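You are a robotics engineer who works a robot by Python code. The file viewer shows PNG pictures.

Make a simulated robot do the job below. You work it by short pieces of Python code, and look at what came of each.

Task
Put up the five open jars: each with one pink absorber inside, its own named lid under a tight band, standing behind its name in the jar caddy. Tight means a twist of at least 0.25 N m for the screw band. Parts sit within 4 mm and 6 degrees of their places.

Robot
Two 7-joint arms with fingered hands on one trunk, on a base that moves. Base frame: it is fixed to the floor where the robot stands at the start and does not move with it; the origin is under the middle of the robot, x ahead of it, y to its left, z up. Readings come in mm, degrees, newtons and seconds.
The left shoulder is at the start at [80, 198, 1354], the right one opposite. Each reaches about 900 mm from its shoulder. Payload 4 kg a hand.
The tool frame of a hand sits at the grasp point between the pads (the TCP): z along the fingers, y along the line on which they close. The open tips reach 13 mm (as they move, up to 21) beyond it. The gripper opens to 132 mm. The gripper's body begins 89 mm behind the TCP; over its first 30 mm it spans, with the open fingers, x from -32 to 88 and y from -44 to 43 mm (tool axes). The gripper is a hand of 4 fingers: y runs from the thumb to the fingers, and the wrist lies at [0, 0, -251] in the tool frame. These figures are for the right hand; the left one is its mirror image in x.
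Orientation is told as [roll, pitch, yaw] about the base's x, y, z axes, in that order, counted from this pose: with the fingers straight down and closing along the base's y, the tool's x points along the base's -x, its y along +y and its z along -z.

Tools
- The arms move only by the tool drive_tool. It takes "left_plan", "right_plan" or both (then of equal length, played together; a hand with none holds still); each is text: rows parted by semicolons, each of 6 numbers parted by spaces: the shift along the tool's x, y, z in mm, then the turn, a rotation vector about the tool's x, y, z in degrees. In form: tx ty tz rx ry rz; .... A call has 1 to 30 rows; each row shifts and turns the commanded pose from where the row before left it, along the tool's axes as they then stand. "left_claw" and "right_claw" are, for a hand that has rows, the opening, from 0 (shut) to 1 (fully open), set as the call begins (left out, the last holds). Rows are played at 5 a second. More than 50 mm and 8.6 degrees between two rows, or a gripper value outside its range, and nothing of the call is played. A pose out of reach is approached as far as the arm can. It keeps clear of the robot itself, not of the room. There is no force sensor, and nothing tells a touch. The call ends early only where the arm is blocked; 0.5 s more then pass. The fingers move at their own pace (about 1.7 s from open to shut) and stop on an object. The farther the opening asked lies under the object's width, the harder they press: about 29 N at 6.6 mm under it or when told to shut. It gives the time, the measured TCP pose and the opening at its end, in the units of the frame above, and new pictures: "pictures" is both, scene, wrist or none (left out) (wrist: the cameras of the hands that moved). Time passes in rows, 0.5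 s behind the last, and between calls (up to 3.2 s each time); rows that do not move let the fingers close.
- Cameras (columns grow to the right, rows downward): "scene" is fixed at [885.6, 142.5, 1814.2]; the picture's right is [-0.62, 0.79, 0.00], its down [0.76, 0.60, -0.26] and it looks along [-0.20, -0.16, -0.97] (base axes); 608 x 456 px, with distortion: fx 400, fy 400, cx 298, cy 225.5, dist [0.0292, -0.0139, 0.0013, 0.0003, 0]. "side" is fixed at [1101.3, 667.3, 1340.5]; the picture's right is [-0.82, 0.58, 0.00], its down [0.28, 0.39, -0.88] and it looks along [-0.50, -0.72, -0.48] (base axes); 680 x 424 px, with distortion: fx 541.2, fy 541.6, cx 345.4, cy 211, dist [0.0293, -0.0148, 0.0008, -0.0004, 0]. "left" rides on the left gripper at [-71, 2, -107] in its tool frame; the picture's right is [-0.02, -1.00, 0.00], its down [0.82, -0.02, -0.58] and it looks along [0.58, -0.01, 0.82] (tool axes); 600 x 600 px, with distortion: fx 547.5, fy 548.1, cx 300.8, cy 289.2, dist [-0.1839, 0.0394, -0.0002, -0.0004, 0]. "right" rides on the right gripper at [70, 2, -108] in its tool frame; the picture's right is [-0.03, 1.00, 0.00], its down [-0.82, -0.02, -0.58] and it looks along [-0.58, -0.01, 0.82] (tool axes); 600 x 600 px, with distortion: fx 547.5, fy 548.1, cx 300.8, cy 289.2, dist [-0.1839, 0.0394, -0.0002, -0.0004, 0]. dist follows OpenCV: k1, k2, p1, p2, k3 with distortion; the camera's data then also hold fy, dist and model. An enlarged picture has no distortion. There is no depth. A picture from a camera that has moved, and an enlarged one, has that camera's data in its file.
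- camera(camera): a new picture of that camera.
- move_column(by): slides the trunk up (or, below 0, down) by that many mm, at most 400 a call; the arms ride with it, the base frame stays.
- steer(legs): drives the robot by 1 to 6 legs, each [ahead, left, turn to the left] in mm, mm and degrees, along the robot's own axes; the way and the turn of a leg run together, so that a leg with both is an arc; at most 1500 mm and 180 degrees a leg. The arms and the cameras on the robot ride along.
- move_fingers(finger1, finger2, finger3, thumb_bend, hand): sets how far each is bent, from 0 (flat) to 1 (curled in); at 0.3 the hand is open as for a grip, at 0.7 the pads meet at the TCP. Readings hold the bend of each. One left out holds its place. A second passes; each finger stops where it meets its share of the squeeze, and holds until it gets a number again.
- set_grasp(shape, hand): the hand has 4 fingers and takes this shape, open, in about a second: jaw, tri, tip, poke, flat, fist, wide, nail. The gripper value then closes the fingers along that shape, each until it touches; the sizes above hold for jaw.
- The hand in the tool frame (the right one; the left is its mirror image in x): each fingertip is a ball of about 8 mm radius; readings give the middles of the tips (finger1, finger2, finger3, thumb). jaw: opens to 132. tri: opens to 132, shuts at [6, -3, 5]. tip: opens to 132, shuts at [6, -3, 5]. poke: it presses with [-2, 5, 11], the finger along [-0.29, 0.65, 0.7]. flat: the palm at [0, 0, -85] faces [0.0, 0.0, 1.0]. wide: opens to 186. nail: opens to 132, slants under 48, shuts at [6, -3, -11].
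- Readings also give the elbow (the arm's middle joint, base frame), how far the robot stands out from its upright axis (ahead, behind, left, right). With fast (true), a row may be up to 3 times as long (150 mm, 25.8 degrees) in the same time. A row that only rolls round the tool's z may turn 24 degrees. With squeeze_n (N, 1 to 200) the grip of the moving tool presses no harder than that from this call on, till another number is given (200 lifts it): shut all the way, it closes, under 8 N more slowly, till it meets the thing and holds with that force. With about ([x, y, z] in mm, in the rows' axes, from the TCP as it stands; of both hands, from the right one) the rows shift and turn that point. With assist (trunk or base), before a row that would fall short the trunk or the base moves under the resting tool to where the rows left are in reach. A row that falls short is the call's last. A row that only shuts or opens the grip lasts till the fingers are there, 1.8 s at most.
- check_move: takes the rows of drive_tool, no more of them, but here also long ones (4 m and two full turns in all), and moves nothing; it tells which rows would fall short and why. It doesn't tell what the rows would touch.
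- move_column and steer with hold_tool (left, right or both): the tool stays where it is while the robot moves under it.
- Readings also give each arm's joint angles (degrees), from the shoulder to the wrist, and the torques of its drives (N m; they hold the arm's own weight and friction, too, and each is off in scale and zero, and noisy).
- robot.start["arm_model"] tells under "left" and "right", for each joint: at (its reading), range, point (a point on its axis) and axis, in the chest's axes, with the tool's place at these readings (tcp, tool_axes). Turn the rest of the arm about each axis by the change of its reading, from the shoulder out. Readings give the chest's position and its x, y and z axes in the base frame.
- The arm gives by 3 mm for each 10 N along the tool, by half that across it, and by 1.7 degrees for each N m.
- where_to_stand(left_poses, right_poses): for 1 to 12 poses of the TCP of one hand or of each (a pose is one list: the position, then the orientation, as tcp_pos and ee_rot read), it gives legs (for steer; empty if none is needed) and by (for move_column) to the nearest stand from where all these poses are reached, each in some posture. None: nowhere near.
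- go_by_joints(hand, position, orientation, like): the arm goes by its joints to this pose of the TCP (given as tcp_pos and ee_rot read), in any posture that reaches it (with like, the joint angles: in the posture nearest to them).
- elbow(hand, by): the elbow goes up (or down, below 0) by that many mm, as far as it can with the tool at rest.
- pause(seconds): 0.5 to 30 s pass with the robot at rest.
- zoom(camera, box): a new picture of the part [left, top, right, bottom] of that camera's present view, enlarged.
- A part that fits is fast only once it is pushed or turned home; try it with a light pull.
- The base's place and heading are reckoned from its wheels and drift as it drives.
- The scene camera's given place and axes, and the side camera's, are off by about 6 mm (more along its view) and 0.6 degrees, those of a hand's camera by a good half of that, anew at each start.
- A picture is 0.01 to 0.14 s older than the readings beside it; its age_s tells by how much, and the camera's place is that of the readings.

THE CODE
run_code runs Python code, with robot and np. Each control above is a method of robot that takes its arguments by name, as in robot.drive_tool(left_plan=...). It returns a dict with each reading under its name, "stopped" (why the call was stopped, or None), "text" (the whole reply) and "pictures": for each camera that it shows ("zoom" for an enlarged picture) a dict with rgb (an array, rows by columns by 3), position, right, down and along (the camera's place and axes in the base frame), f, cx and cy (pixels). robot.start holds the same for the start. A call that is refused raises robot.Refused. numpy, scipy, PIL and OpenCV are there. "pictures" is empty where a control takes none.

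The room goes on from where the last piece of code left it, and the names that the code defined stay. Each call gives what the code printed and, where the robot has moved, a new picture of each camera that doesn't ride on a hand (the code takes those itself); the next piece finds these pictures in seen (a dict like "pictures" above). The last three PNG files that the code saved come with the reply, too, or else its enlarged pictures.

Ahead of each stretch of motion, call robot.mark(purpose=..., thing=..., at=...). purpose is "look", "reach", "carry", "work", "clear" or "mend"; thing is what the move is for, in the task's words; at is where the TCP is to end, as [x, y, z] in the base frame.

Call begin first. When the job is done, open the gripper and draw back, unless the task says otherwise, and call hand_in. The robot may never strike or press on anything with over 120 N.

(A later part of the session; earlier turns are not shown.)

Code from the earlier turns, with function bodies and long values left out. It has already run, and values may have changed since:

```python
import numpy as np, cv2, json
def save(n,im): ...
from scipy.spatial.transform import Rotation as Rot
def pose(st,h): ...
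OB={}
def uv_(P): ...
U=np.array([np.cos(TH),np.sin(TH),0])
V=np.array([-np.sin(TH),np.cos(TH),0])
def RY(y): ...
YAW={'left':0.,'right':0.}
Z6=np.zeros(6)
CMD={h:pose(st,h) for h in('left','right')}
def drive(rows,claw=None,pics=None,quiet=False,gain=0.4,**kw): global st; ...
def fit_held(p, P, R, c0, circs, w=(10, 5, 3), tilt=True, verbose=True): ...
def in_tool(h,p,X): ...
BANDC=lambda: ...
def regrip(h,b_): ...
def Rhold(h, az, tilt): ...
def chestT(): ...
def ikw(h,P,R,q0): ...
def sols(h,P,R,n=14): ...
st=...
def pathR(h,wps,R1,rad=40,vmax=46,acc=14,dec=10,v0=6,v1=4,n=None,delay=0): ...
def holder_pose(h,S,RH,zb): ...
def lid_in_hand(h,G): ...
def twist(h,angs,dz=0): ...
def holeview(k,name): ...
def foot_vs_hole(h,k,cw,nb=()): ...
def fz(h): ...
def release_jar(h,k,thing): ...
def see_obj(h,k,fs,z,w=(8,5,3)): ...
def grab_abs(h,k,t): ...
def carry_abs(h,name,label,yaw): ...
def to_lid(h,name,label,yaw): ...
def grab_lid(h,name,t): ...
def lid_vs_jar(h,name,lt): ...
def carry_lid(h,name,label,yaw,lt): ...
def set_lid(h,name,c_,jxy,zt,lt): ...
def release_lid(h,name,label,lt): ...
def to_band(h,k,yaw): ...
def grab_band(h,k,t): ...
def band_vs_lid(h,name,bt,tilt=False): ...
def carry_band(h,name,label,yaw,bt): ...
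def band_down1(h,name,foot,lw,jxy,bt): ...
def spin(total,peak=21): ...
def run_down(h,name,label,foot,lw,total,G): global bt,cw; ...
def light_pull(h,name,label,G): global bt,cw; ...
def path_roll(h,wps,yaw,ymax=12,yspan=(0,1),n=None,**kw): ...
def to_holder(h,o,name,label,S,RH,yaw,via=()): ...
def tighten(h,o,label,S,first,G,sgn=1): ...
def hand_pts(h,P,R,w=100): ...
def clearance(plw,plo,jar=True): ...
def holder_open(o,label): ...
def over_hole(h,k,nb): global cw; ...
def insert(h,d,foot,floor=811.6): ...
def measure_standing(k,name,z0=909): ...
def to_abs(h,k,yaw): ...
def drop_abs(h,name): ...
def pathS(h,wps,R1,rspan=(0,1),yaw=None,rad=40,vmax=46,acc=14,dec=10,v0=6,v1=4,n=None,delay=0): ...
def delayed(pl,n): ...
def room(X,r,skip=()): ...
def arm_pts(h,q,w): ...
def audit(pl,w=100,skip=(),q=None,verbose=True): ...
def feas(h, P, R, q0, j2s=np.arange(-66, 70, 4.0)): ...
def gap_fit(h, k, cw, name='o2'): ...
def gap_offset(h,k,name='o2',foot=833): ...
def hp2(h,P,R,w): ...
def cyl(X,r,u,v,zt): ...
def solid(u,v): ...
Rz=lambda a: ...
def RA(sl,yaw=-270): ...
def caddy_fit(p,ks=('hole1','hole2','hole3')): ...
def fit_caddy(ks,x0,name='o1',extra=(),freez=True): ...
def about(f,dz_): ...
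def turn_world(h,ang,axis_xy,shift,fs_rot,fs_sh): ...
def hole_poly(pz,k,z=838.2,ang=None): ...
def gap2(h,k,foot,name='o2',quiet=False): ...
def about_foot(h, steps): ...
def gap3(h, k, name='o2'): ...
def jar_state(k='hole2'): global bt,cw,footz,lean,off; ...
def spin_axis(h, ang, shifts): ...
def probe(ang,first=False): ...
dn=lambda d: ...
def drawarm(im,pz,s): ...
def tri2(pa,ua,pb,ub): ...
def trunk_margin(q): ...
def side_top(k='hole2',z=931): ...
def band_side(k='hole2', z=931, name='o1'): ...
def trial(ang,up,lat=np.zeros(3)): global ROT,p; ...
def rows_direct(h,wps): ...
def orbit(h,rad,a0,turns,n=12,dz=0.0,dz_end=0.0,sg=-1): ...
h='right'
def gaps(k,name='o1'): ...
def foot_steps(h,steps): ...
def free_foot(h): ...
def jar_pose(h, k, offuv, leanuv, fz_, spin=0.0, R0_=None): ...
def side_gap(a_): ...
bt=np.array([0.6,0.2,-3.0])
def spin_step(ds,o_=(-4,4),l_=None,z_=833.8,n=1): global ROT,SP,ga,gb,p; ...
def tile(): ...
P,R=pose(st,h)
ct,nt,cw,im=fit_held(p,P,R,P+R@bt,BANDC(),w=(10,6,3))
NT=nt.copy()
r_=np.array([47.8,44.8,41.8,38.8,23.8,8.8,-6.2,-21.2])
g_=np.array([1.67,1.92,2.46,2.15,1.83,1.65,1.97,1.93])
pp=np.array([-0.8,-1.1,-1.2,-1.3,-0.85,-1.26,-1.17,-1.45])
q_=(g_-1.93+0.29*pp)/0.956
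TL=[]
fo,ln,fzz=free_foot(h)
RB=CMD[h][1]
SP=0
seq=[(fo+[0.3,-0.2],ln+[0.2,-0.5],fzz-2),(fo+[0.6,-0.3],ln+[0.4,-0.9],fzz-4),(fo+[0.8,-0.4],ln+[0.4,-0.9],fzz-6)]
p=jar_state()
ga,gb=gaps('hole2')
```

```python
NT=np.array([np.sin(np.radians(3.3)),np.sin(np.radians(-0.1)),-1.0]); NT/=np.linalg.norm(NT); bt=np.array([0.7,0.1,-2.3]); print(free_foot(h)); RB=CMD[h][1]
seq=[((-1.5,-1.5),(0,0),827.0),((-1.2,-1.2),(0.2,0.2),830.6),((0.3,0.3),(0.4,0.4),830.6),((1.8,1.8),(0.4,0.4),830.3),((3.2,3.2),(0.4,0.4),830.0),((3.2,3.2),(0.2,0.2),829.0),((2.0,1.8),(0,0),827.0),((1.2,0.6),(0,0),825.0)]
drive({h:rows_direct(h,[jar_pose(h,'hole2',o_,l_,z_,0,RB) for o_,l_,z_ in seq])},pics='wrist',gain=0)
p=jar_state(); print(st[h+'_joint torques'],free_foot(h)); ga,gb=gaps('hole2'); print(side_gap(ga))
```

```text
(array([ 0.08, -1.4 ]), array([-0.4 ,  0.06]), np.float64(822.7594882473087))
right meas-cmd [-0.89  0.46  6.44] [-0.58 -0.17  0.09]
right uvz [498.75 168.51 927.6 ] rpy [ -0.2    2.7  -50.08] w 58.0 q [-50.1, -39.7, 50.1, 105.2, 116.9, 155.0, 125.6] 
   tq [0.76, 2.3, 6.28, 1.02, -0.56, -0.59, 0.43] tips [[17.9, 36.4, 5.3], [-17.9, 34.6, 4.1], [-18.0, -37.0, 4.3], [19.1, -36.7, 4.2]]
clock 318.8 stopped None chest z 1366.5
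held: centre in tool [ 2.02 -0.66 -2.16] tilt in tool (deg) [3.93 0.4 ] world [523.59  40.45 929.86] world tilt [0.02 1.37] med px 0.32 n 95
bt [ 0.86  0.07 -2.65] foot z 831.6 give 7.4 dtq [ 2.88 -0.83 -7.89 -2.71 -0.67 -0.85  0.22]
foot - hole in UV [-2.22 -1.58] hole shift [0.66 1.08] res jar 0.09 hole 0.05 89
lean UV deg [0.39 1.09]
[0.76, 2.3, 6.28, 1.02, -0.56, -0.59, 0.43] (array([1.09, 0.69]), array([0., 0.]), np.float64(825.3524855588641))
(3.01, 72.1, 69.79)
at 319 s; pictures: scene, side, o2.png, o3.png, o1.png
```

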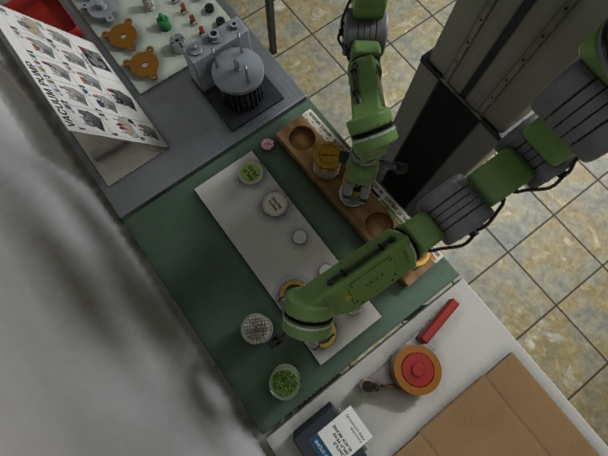

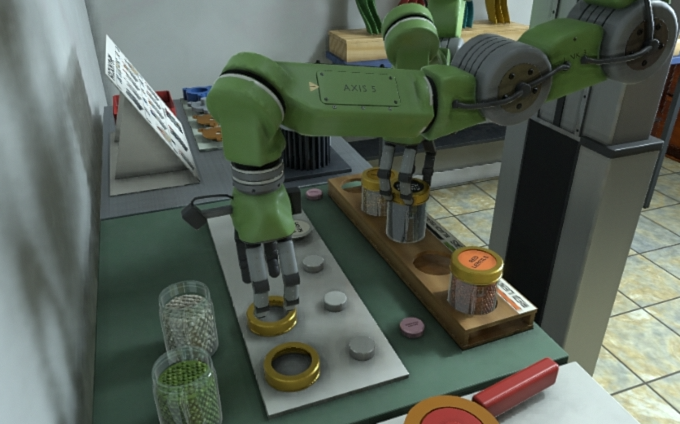

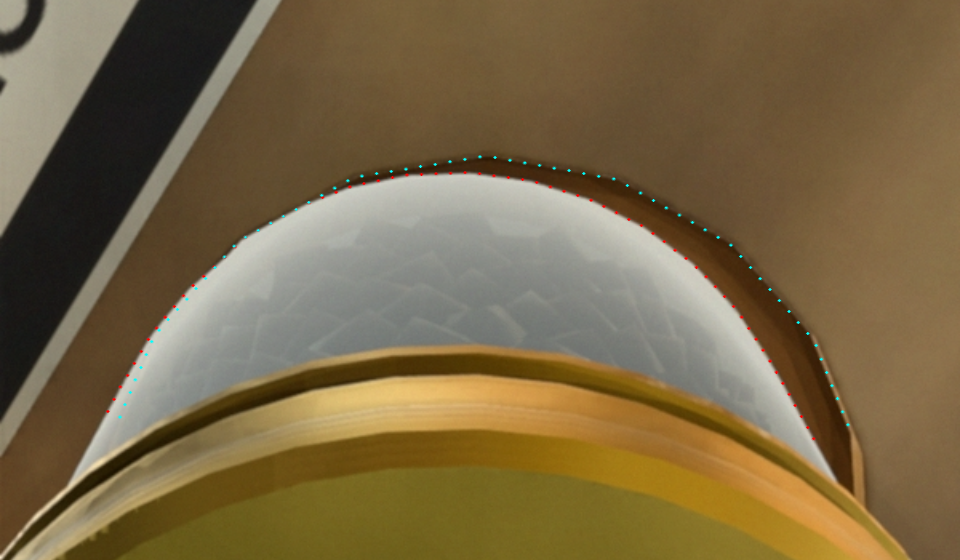

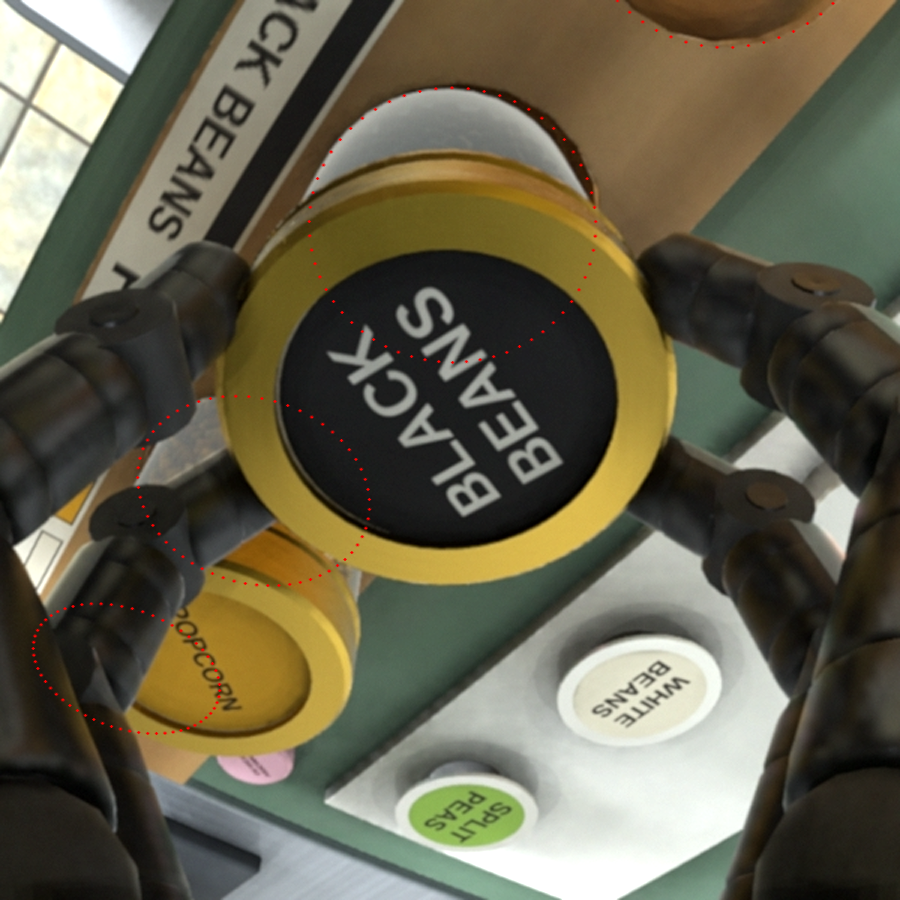

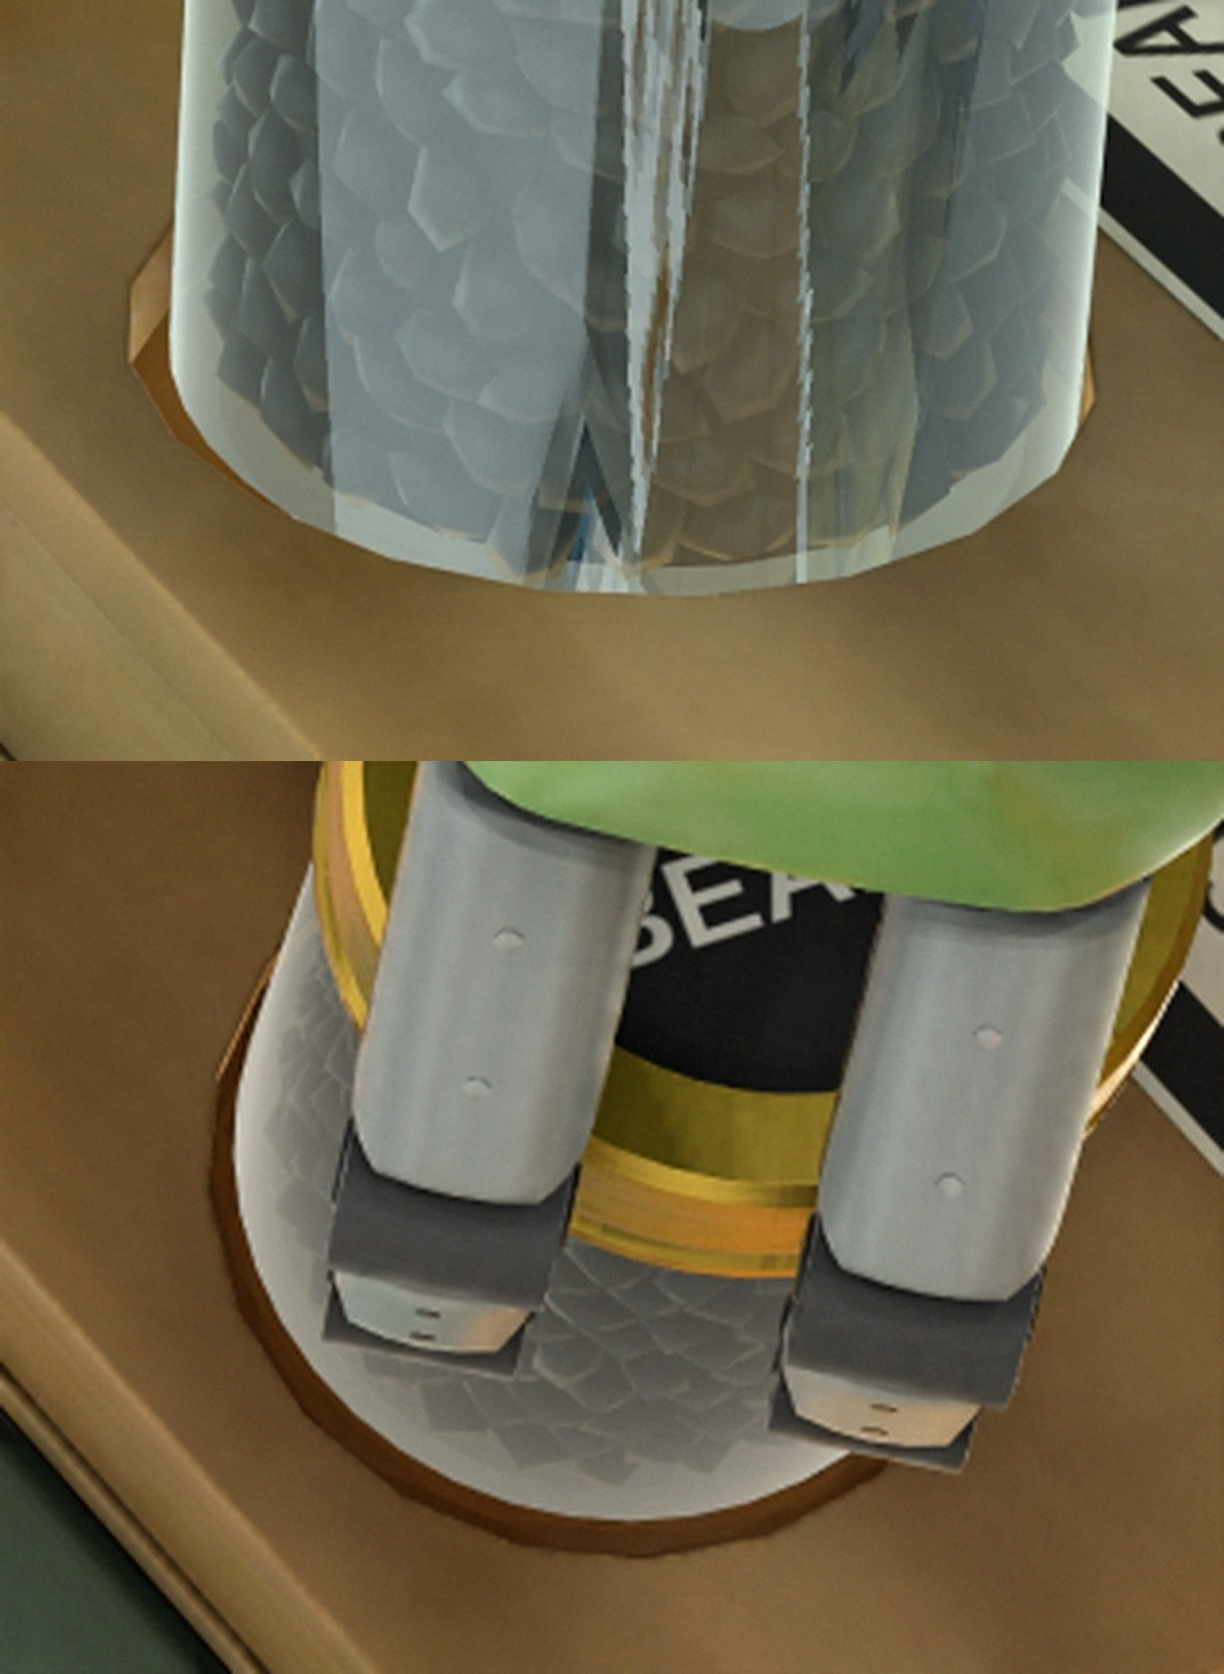

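```python
OB_h2=OB['hole2'].copy()
for k in range(5): OB['hole%d'%k]=OB['hole%d'%k]+0.8*U[:2]+0.8*V[:2]
NT=np.array([np.sin(np.radians(3.8)),np.sin(np.radians(0.2)),-1.0]); NT/=np.linalg.norm(NT); bt=np.array([0.8,0.1,-2.6]); print(free_foot(h)); RB=CMD[h][1]
seq=[]; N=16
for i in range(N+2):
    r=2.6*min(1,(i+1)/2.0)*min(1,(N+1-i)/2.0); a=np.radians(-45+45.0*i); z=825.0-5.0*min(1,i/N)
    seq.append(((-0.3,-0.6-0.1*(825-z)),(r*np.cos(a),r*np.sin(a)),z))
drive({h:rows_direct(h,[jar_pose(h,'hole2',o_,l_,z_,0,RB) for o_,l_,z_ in seq])},pics='wrist',gain=0)
p=jar_state(); print(st[h+'_joint torques'],free_foot(h)); ga,gb=gaps('hole2'); print(side_gap(ga))
```

```text
(array([ 0.49, -1.07]), array([-0.09,  0.57]), np.float64(825.3085491351801))
right meas-cmd [0.37 1.4  9.55] [ 0.   -0.22  0.15]
right uvz [499.09 168.8  925.4 ] rpy [  0.4    3.7  -49.98] w 58.0 q [-49.2, -38.5, 46.4, 107.6, 120.3, 152.1, 127.6] 
   tq [0.04, 0.72, 2.34, -0.88, -0.44, -0.44, 0.39] tips [[17.9, 36.4, 5.3], [-17.9, 34.6, 4.1], [-18.0, -37.0, 4.3], [19.1, -36.6, 4.6]]
clock 322.7 stopped None chest z 1370.5
held: centre in tool [ 1.6  -1.47 -4.73] tilt in tool (deg) [4.92 0.83] world [523.49  39.71 930.21] world tilt [-0.15  1.29] med px 0.28 n 94
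bt [ 1.16  0.57 -3.77] foot z 831.2 give 10.5 dtq [  2.16  -2.41 -11.83  -4.61  -0.55  -0.7    0.18]
foot - hole in UV [-2.23 -1.56] hole shift [-0.19 -0.25] res jar 0.07 hole 0.05 88
lean UV deg [0.25 1.05]
[0.04, 0.72, 2.34, -0.88, -0.44, -0.44, 0.39] (array([-0.12, -0.58]), array([-0., -0.]), np.float64(821.1958851950093))
(3.04, 74.2, 69.6)
at 323 s; pictures: scene, side, o2.png, o3.png, o1.png
```

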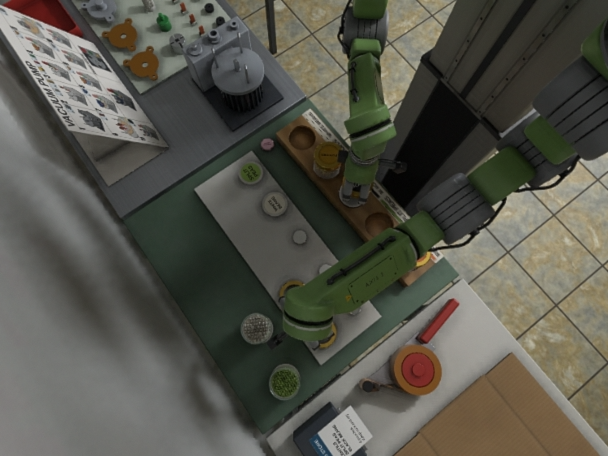

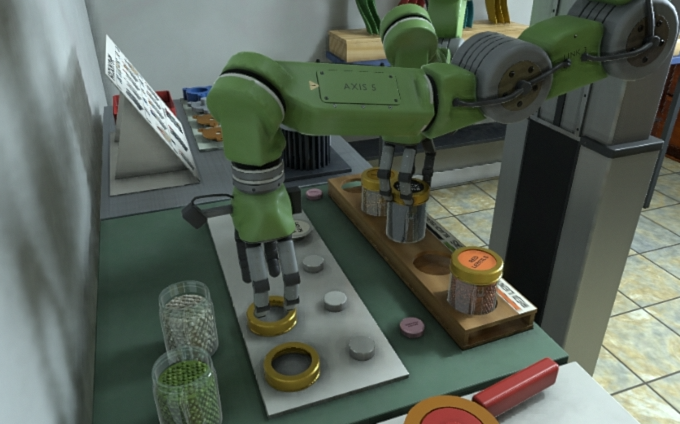

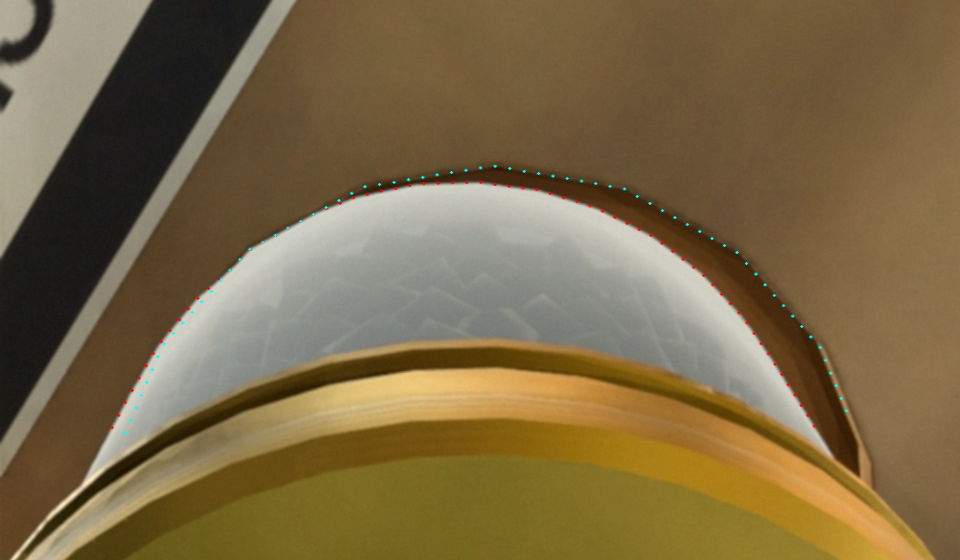

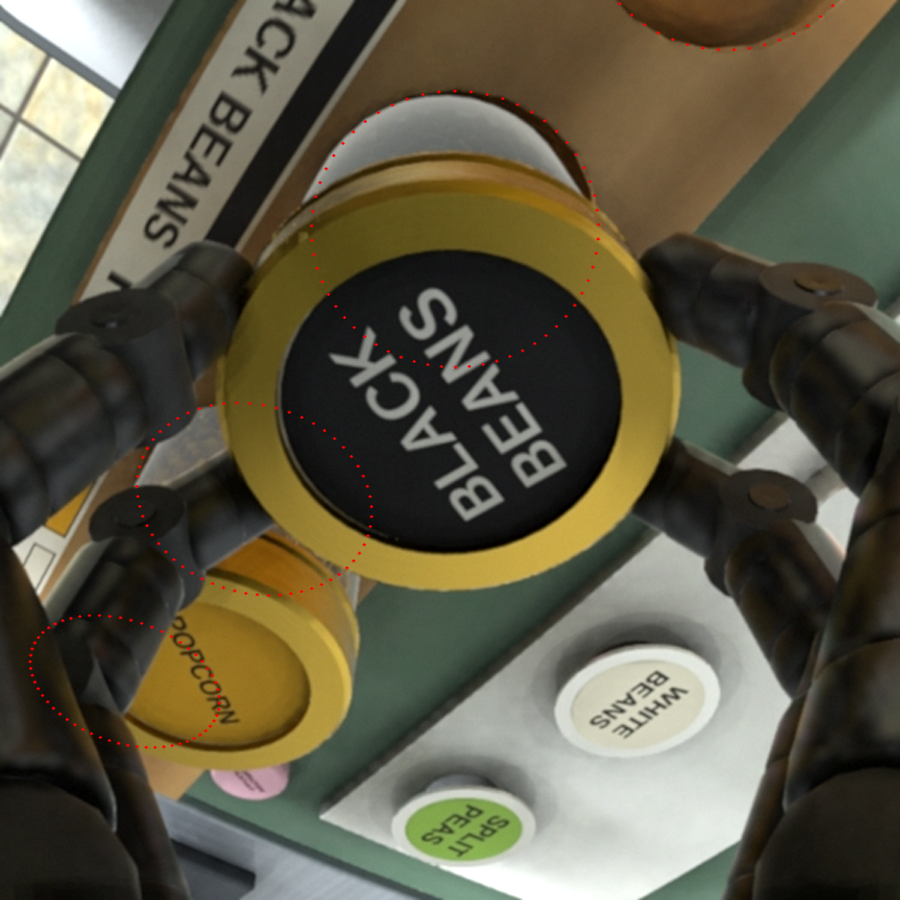

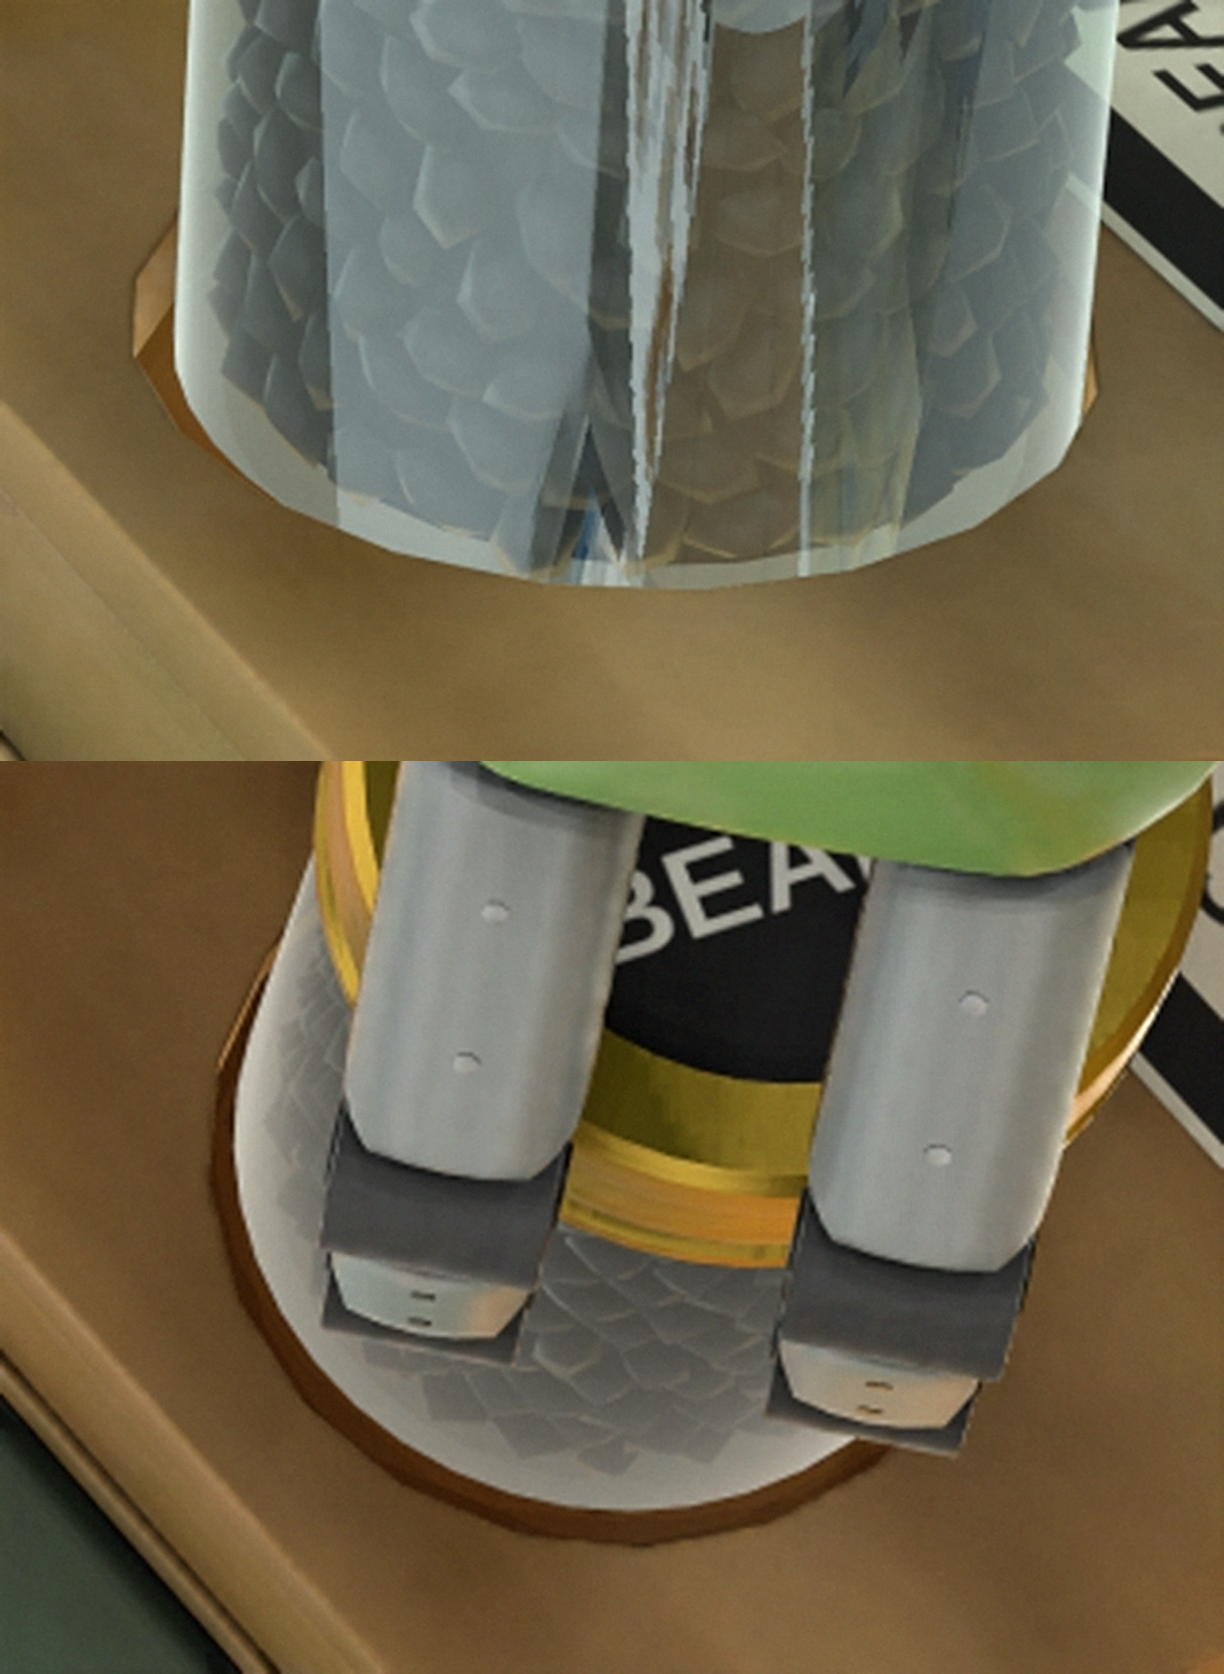

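```python
Pm,Rm=pose(st,h); CW0=cw.copy(); n_=np.radians(0.3)*U+np.radians(1.05)*V; dR=Rot.from_rotvec([-n_[1],n_[0],0]).as_matrix()
Pn=Pm+np.array([0,-0.5,0.5]); P0_,R0_=CMD[h]
drive({h:rows_direct(h,[(0.5*(P0_+Pn),Rm),(Pn,Rm)])},gain=0,quiet=True)
Pt=CW0+np.array([0,0,-0.3]); Rt=dR@RY(YAW[h])
drive({h:rows_direct(h,[(Pn,Rm),(Pn,Rm),(0.5*(Pn+Pt),Rot.from_rotvec(Rot.from_matrix(Rt@Rm.T).as_rotvec()*0.5).as_matrix()@Rm),(Pt,Rt)])},claw={h:72},pics='wrist',gain=0)
p=st['pictures'][h]; P,R=pose(st,h); ct,nt,cw,im=fit_held(p,P,R,CW0,BANDC(),w=(14,8,4,3)); bt=in_tool(h,p,cw)
p=jar_state(); ga,gb=gaps('hole2'); print(side_gap(ga))
```

```text
right meas-cmd [-0.39  0.49  0.19] [-0.08 -0.04 -0.08]
right uvz [496.61 169.2  930.1 ] rpy [ -0.9   -0.7  -50.28] w 71.4 q [-53.8, -40.3, 52.2, 103.2, 112.0, 156.5, 126.8] 
   tq [-1.95, 3.5, 11.86, 3.09, -0.02, 0.14, 0.23] tips [[17.0, 44.5, 4.5], [-18.3, 43.7, 5.7], [-18.6, -43.5, 5.3], [19.1, -43.8, 5.2]]
clock 325.6 stopped None chest z 1369.0
held: centre in tool [-1.21  0.63 -1.37] tilt in tool (deg) [-0.07 -0.43] world [524.2   39.4  931.48] world tilt [0.16 0.77] med px 0.21 n 92
held: centre in tool [-1.21  0.62 -1.37] tilt in tool (deg) [-0.06 -0.45] world [524.19  39.4  931.48] world tilt [0.13 0.77] med px 0.21 n 92
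bt [-0.17  1.22 -0.39] foot z 832.5 give 1.2 dtq [ 0.17  0.37 -2.31 -0.64 -0.13 -0.12  0.02]
foot - hole in UV [-1.74 -1.52] hole shift [ 0.74 -0.54] res jar 0.12 hole 0.07 76
lean UV deg [-0.18  0.96]
(2.98, 74.2, 69.59)
at 326 s; pictures: scene, side, o2.png, o3.png, o1.png
```

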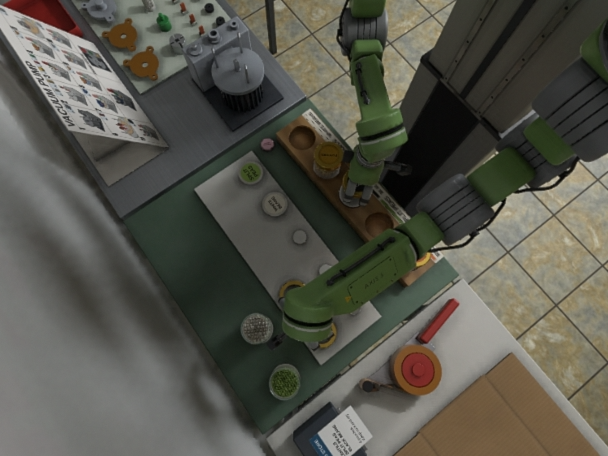

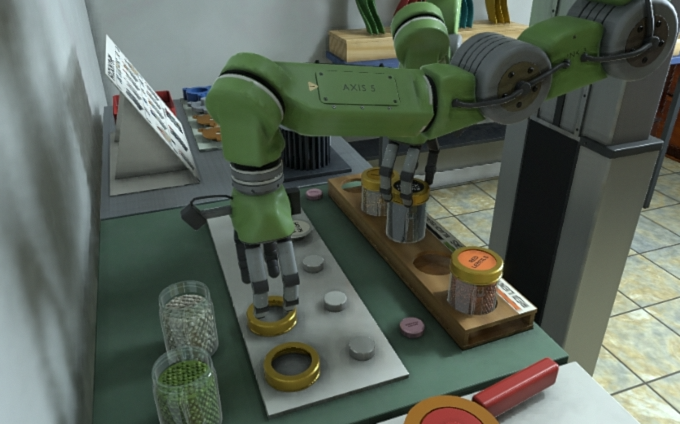

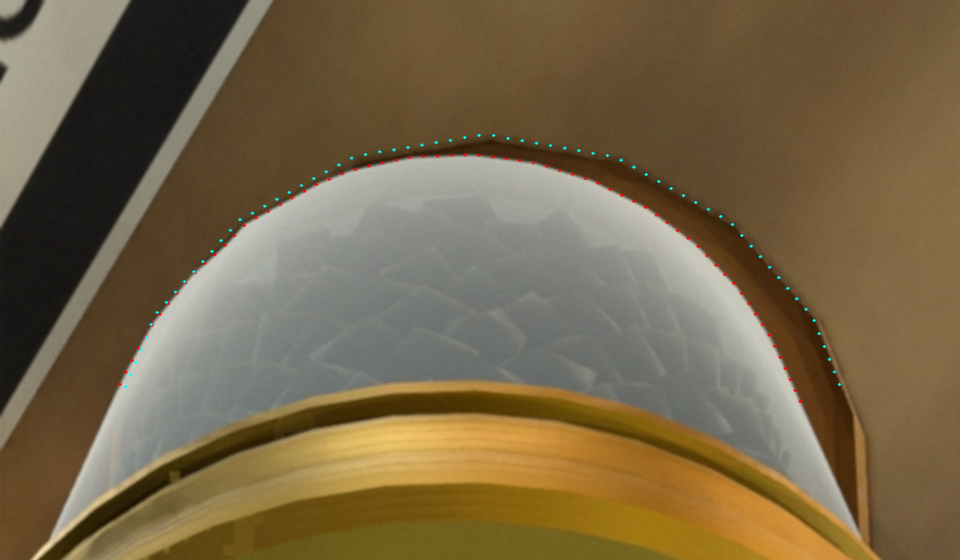

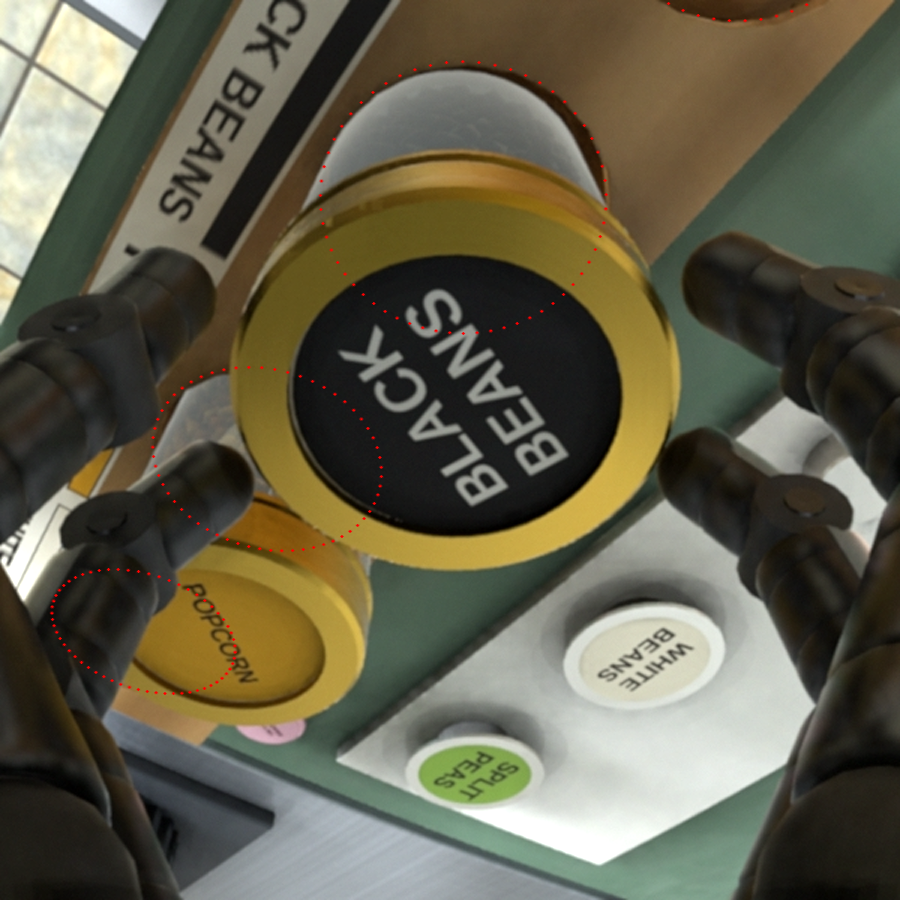

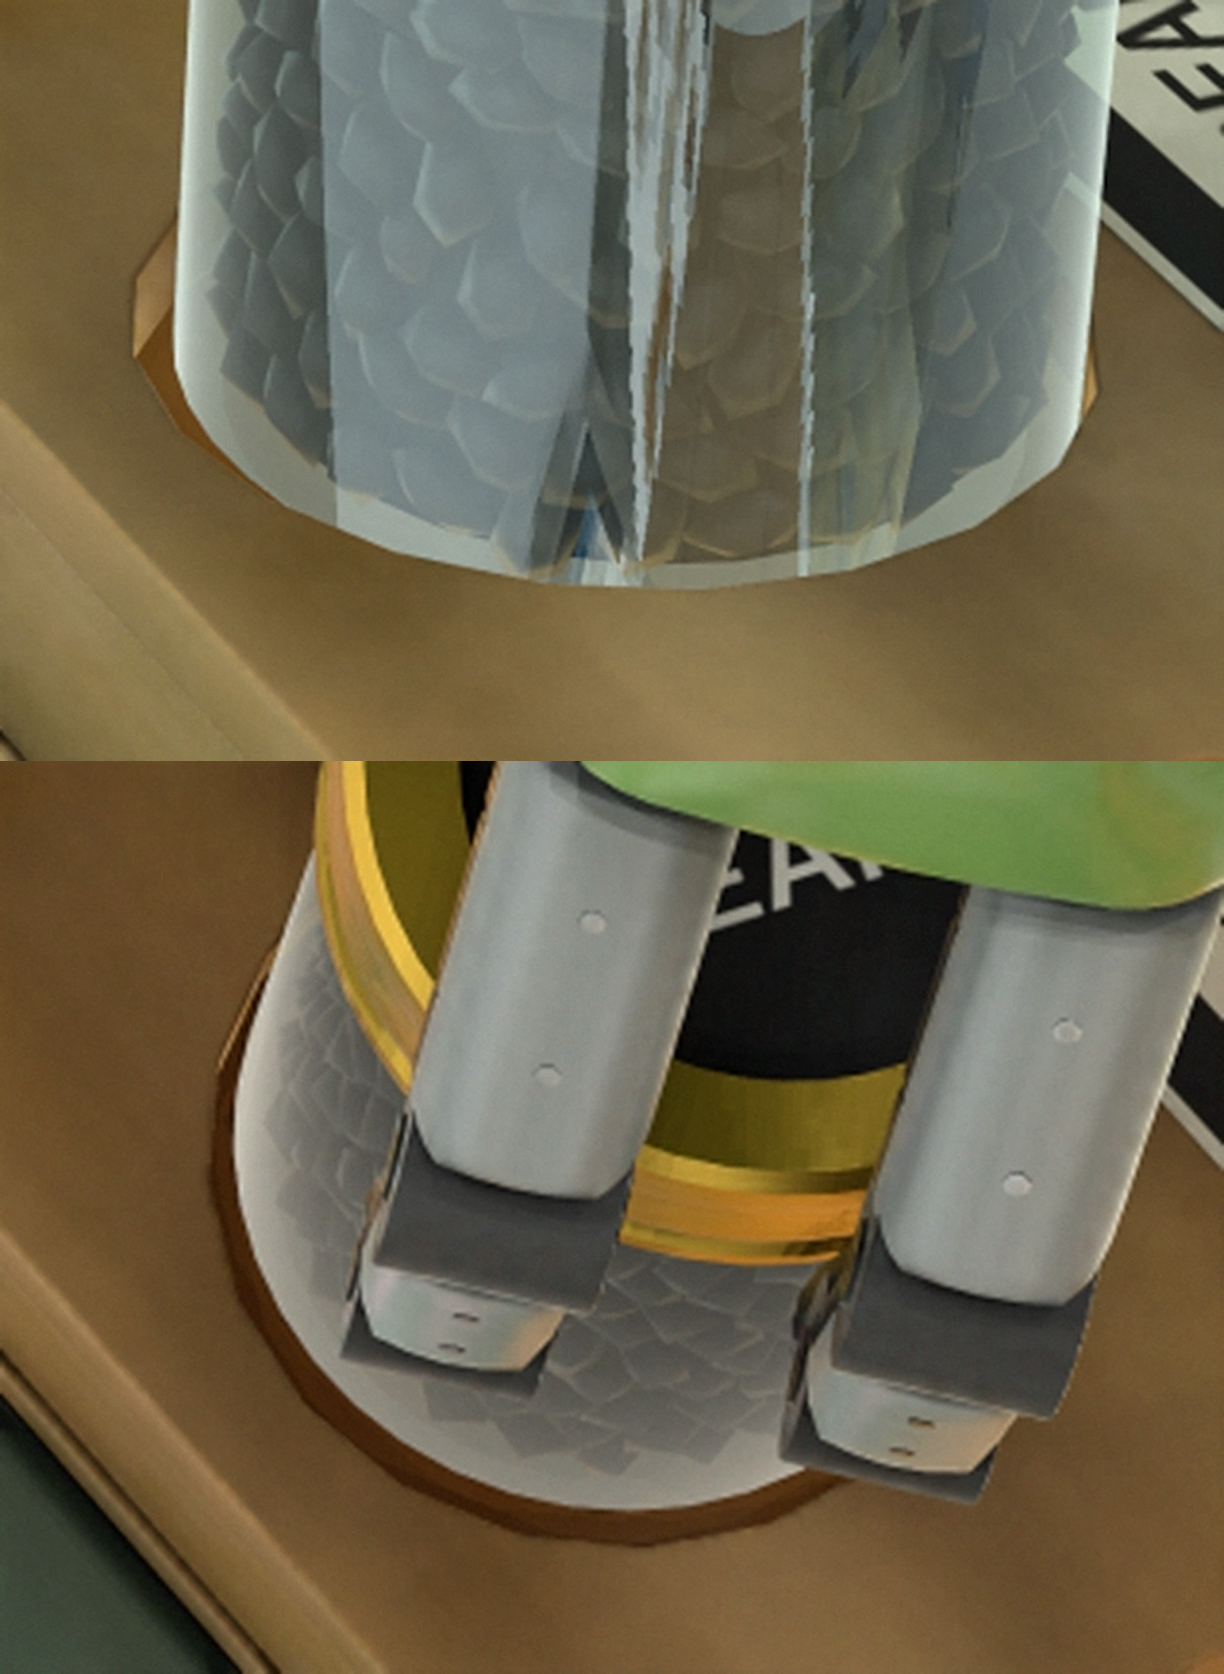

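```python
for k in range(5): OB['hole%d'%k]=OB['hole%d'%k]-0.6*U[:2]-0.7*V[:2]
P0_,R0_=CMD[h]; Pg=P0_+R0_@np.array([-0.3,1.0,0])
drive({h:rows_direct(h,[(Pg,R0_)])},gain=0,quiet=True)
drive({h:[Z6]},claw={h:0},gain=0,quiet=True)
bt=np.array([0.3,0.2,-1.4]); NT=np.array([0,np.sin(np.radians(-0.3)),-1.0]); fo,ln,fzz=free_foot(h); print(fo,ln,fzz,st[h+'_grip_width']); RB=CMD[h][1]
seq=[(fo,ln+[-0.5,0.5],fzz+1.2),(fo,ln+[-1.3,1.3],fzz+2.2),(fo,ln+[-1.8,1.8],fzz+3.0),(fo,ln+[-0.8,0.8],fzz+3.6),(fo,ln+[0.3,-0.6],fzz+4.0),(fo,[0,0],fzz+4.3)]
drive({h:rows_direct(h,[jar_pose(h,'hole2',o_,l_,z_,0,RB) for o_,l_,z_ in seq])},pics='wrist',gain=0)
p=jar_state(); print(st[h+'_joint torques'],free_foot(h)); ga,gb=gaps('hole2'); print(side_gap(ga))
```

```text
[-0.52 -0.07] [0.07 0.86] 832.802149375905 57.4
right meas-cmd [ 0.63  2.44 -4.2 ] [-0.13  0.05  0.12]
right uvz [497.96 170.37 930.  ] rpy [ -0.4   -0.1  -50.08] w 57.0 q [-53.2, -41.2, 52.1, 103.2, 116.0, 152.7, 129.5] 
   tq [-0.26, 6.05, 17.92, 5.42, -0.43, -0.19, 0.22] tips [[18.2, 35.9, 4.0], [-18.4, 35.4, 4.9], [-17.5, -36.9, 4.8], [19.0, -36.1, 4.7]]
clock 328.7 stopped None chest z 1374.2
held: centre in tool [-0.99 -1.34  0.63] tilt in tool (deg) [ 0.9  -0.03] world [523.91  39.53 929.38] world tilt [-0.1   1.06] med px 0.26 n 95
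bt [ 0.26  0.73 -0.22] foot z 831.3 give -3.2 dtq [ 1.86  2.92  3.75  1.69 -0.54 -0.45  0.01]
foot - hole in UV [-1.86 -1.5 ] hole shift [1.01 0.2 ] res jar 0.14 hole 0.09 105
lean UV deg [0.03 0.95]
[-0.26, 6.05, 17.92, 5.42, -0.43, -0.19, 0.22] (array([-0.1 ,  0.23]), array([-0.,  0.]), np.float64(835.9161550008223))
(3.02, 78.0, 69.8)
at 329 s; pictures: scene, side, o2.png, o3.png, o1.png
```

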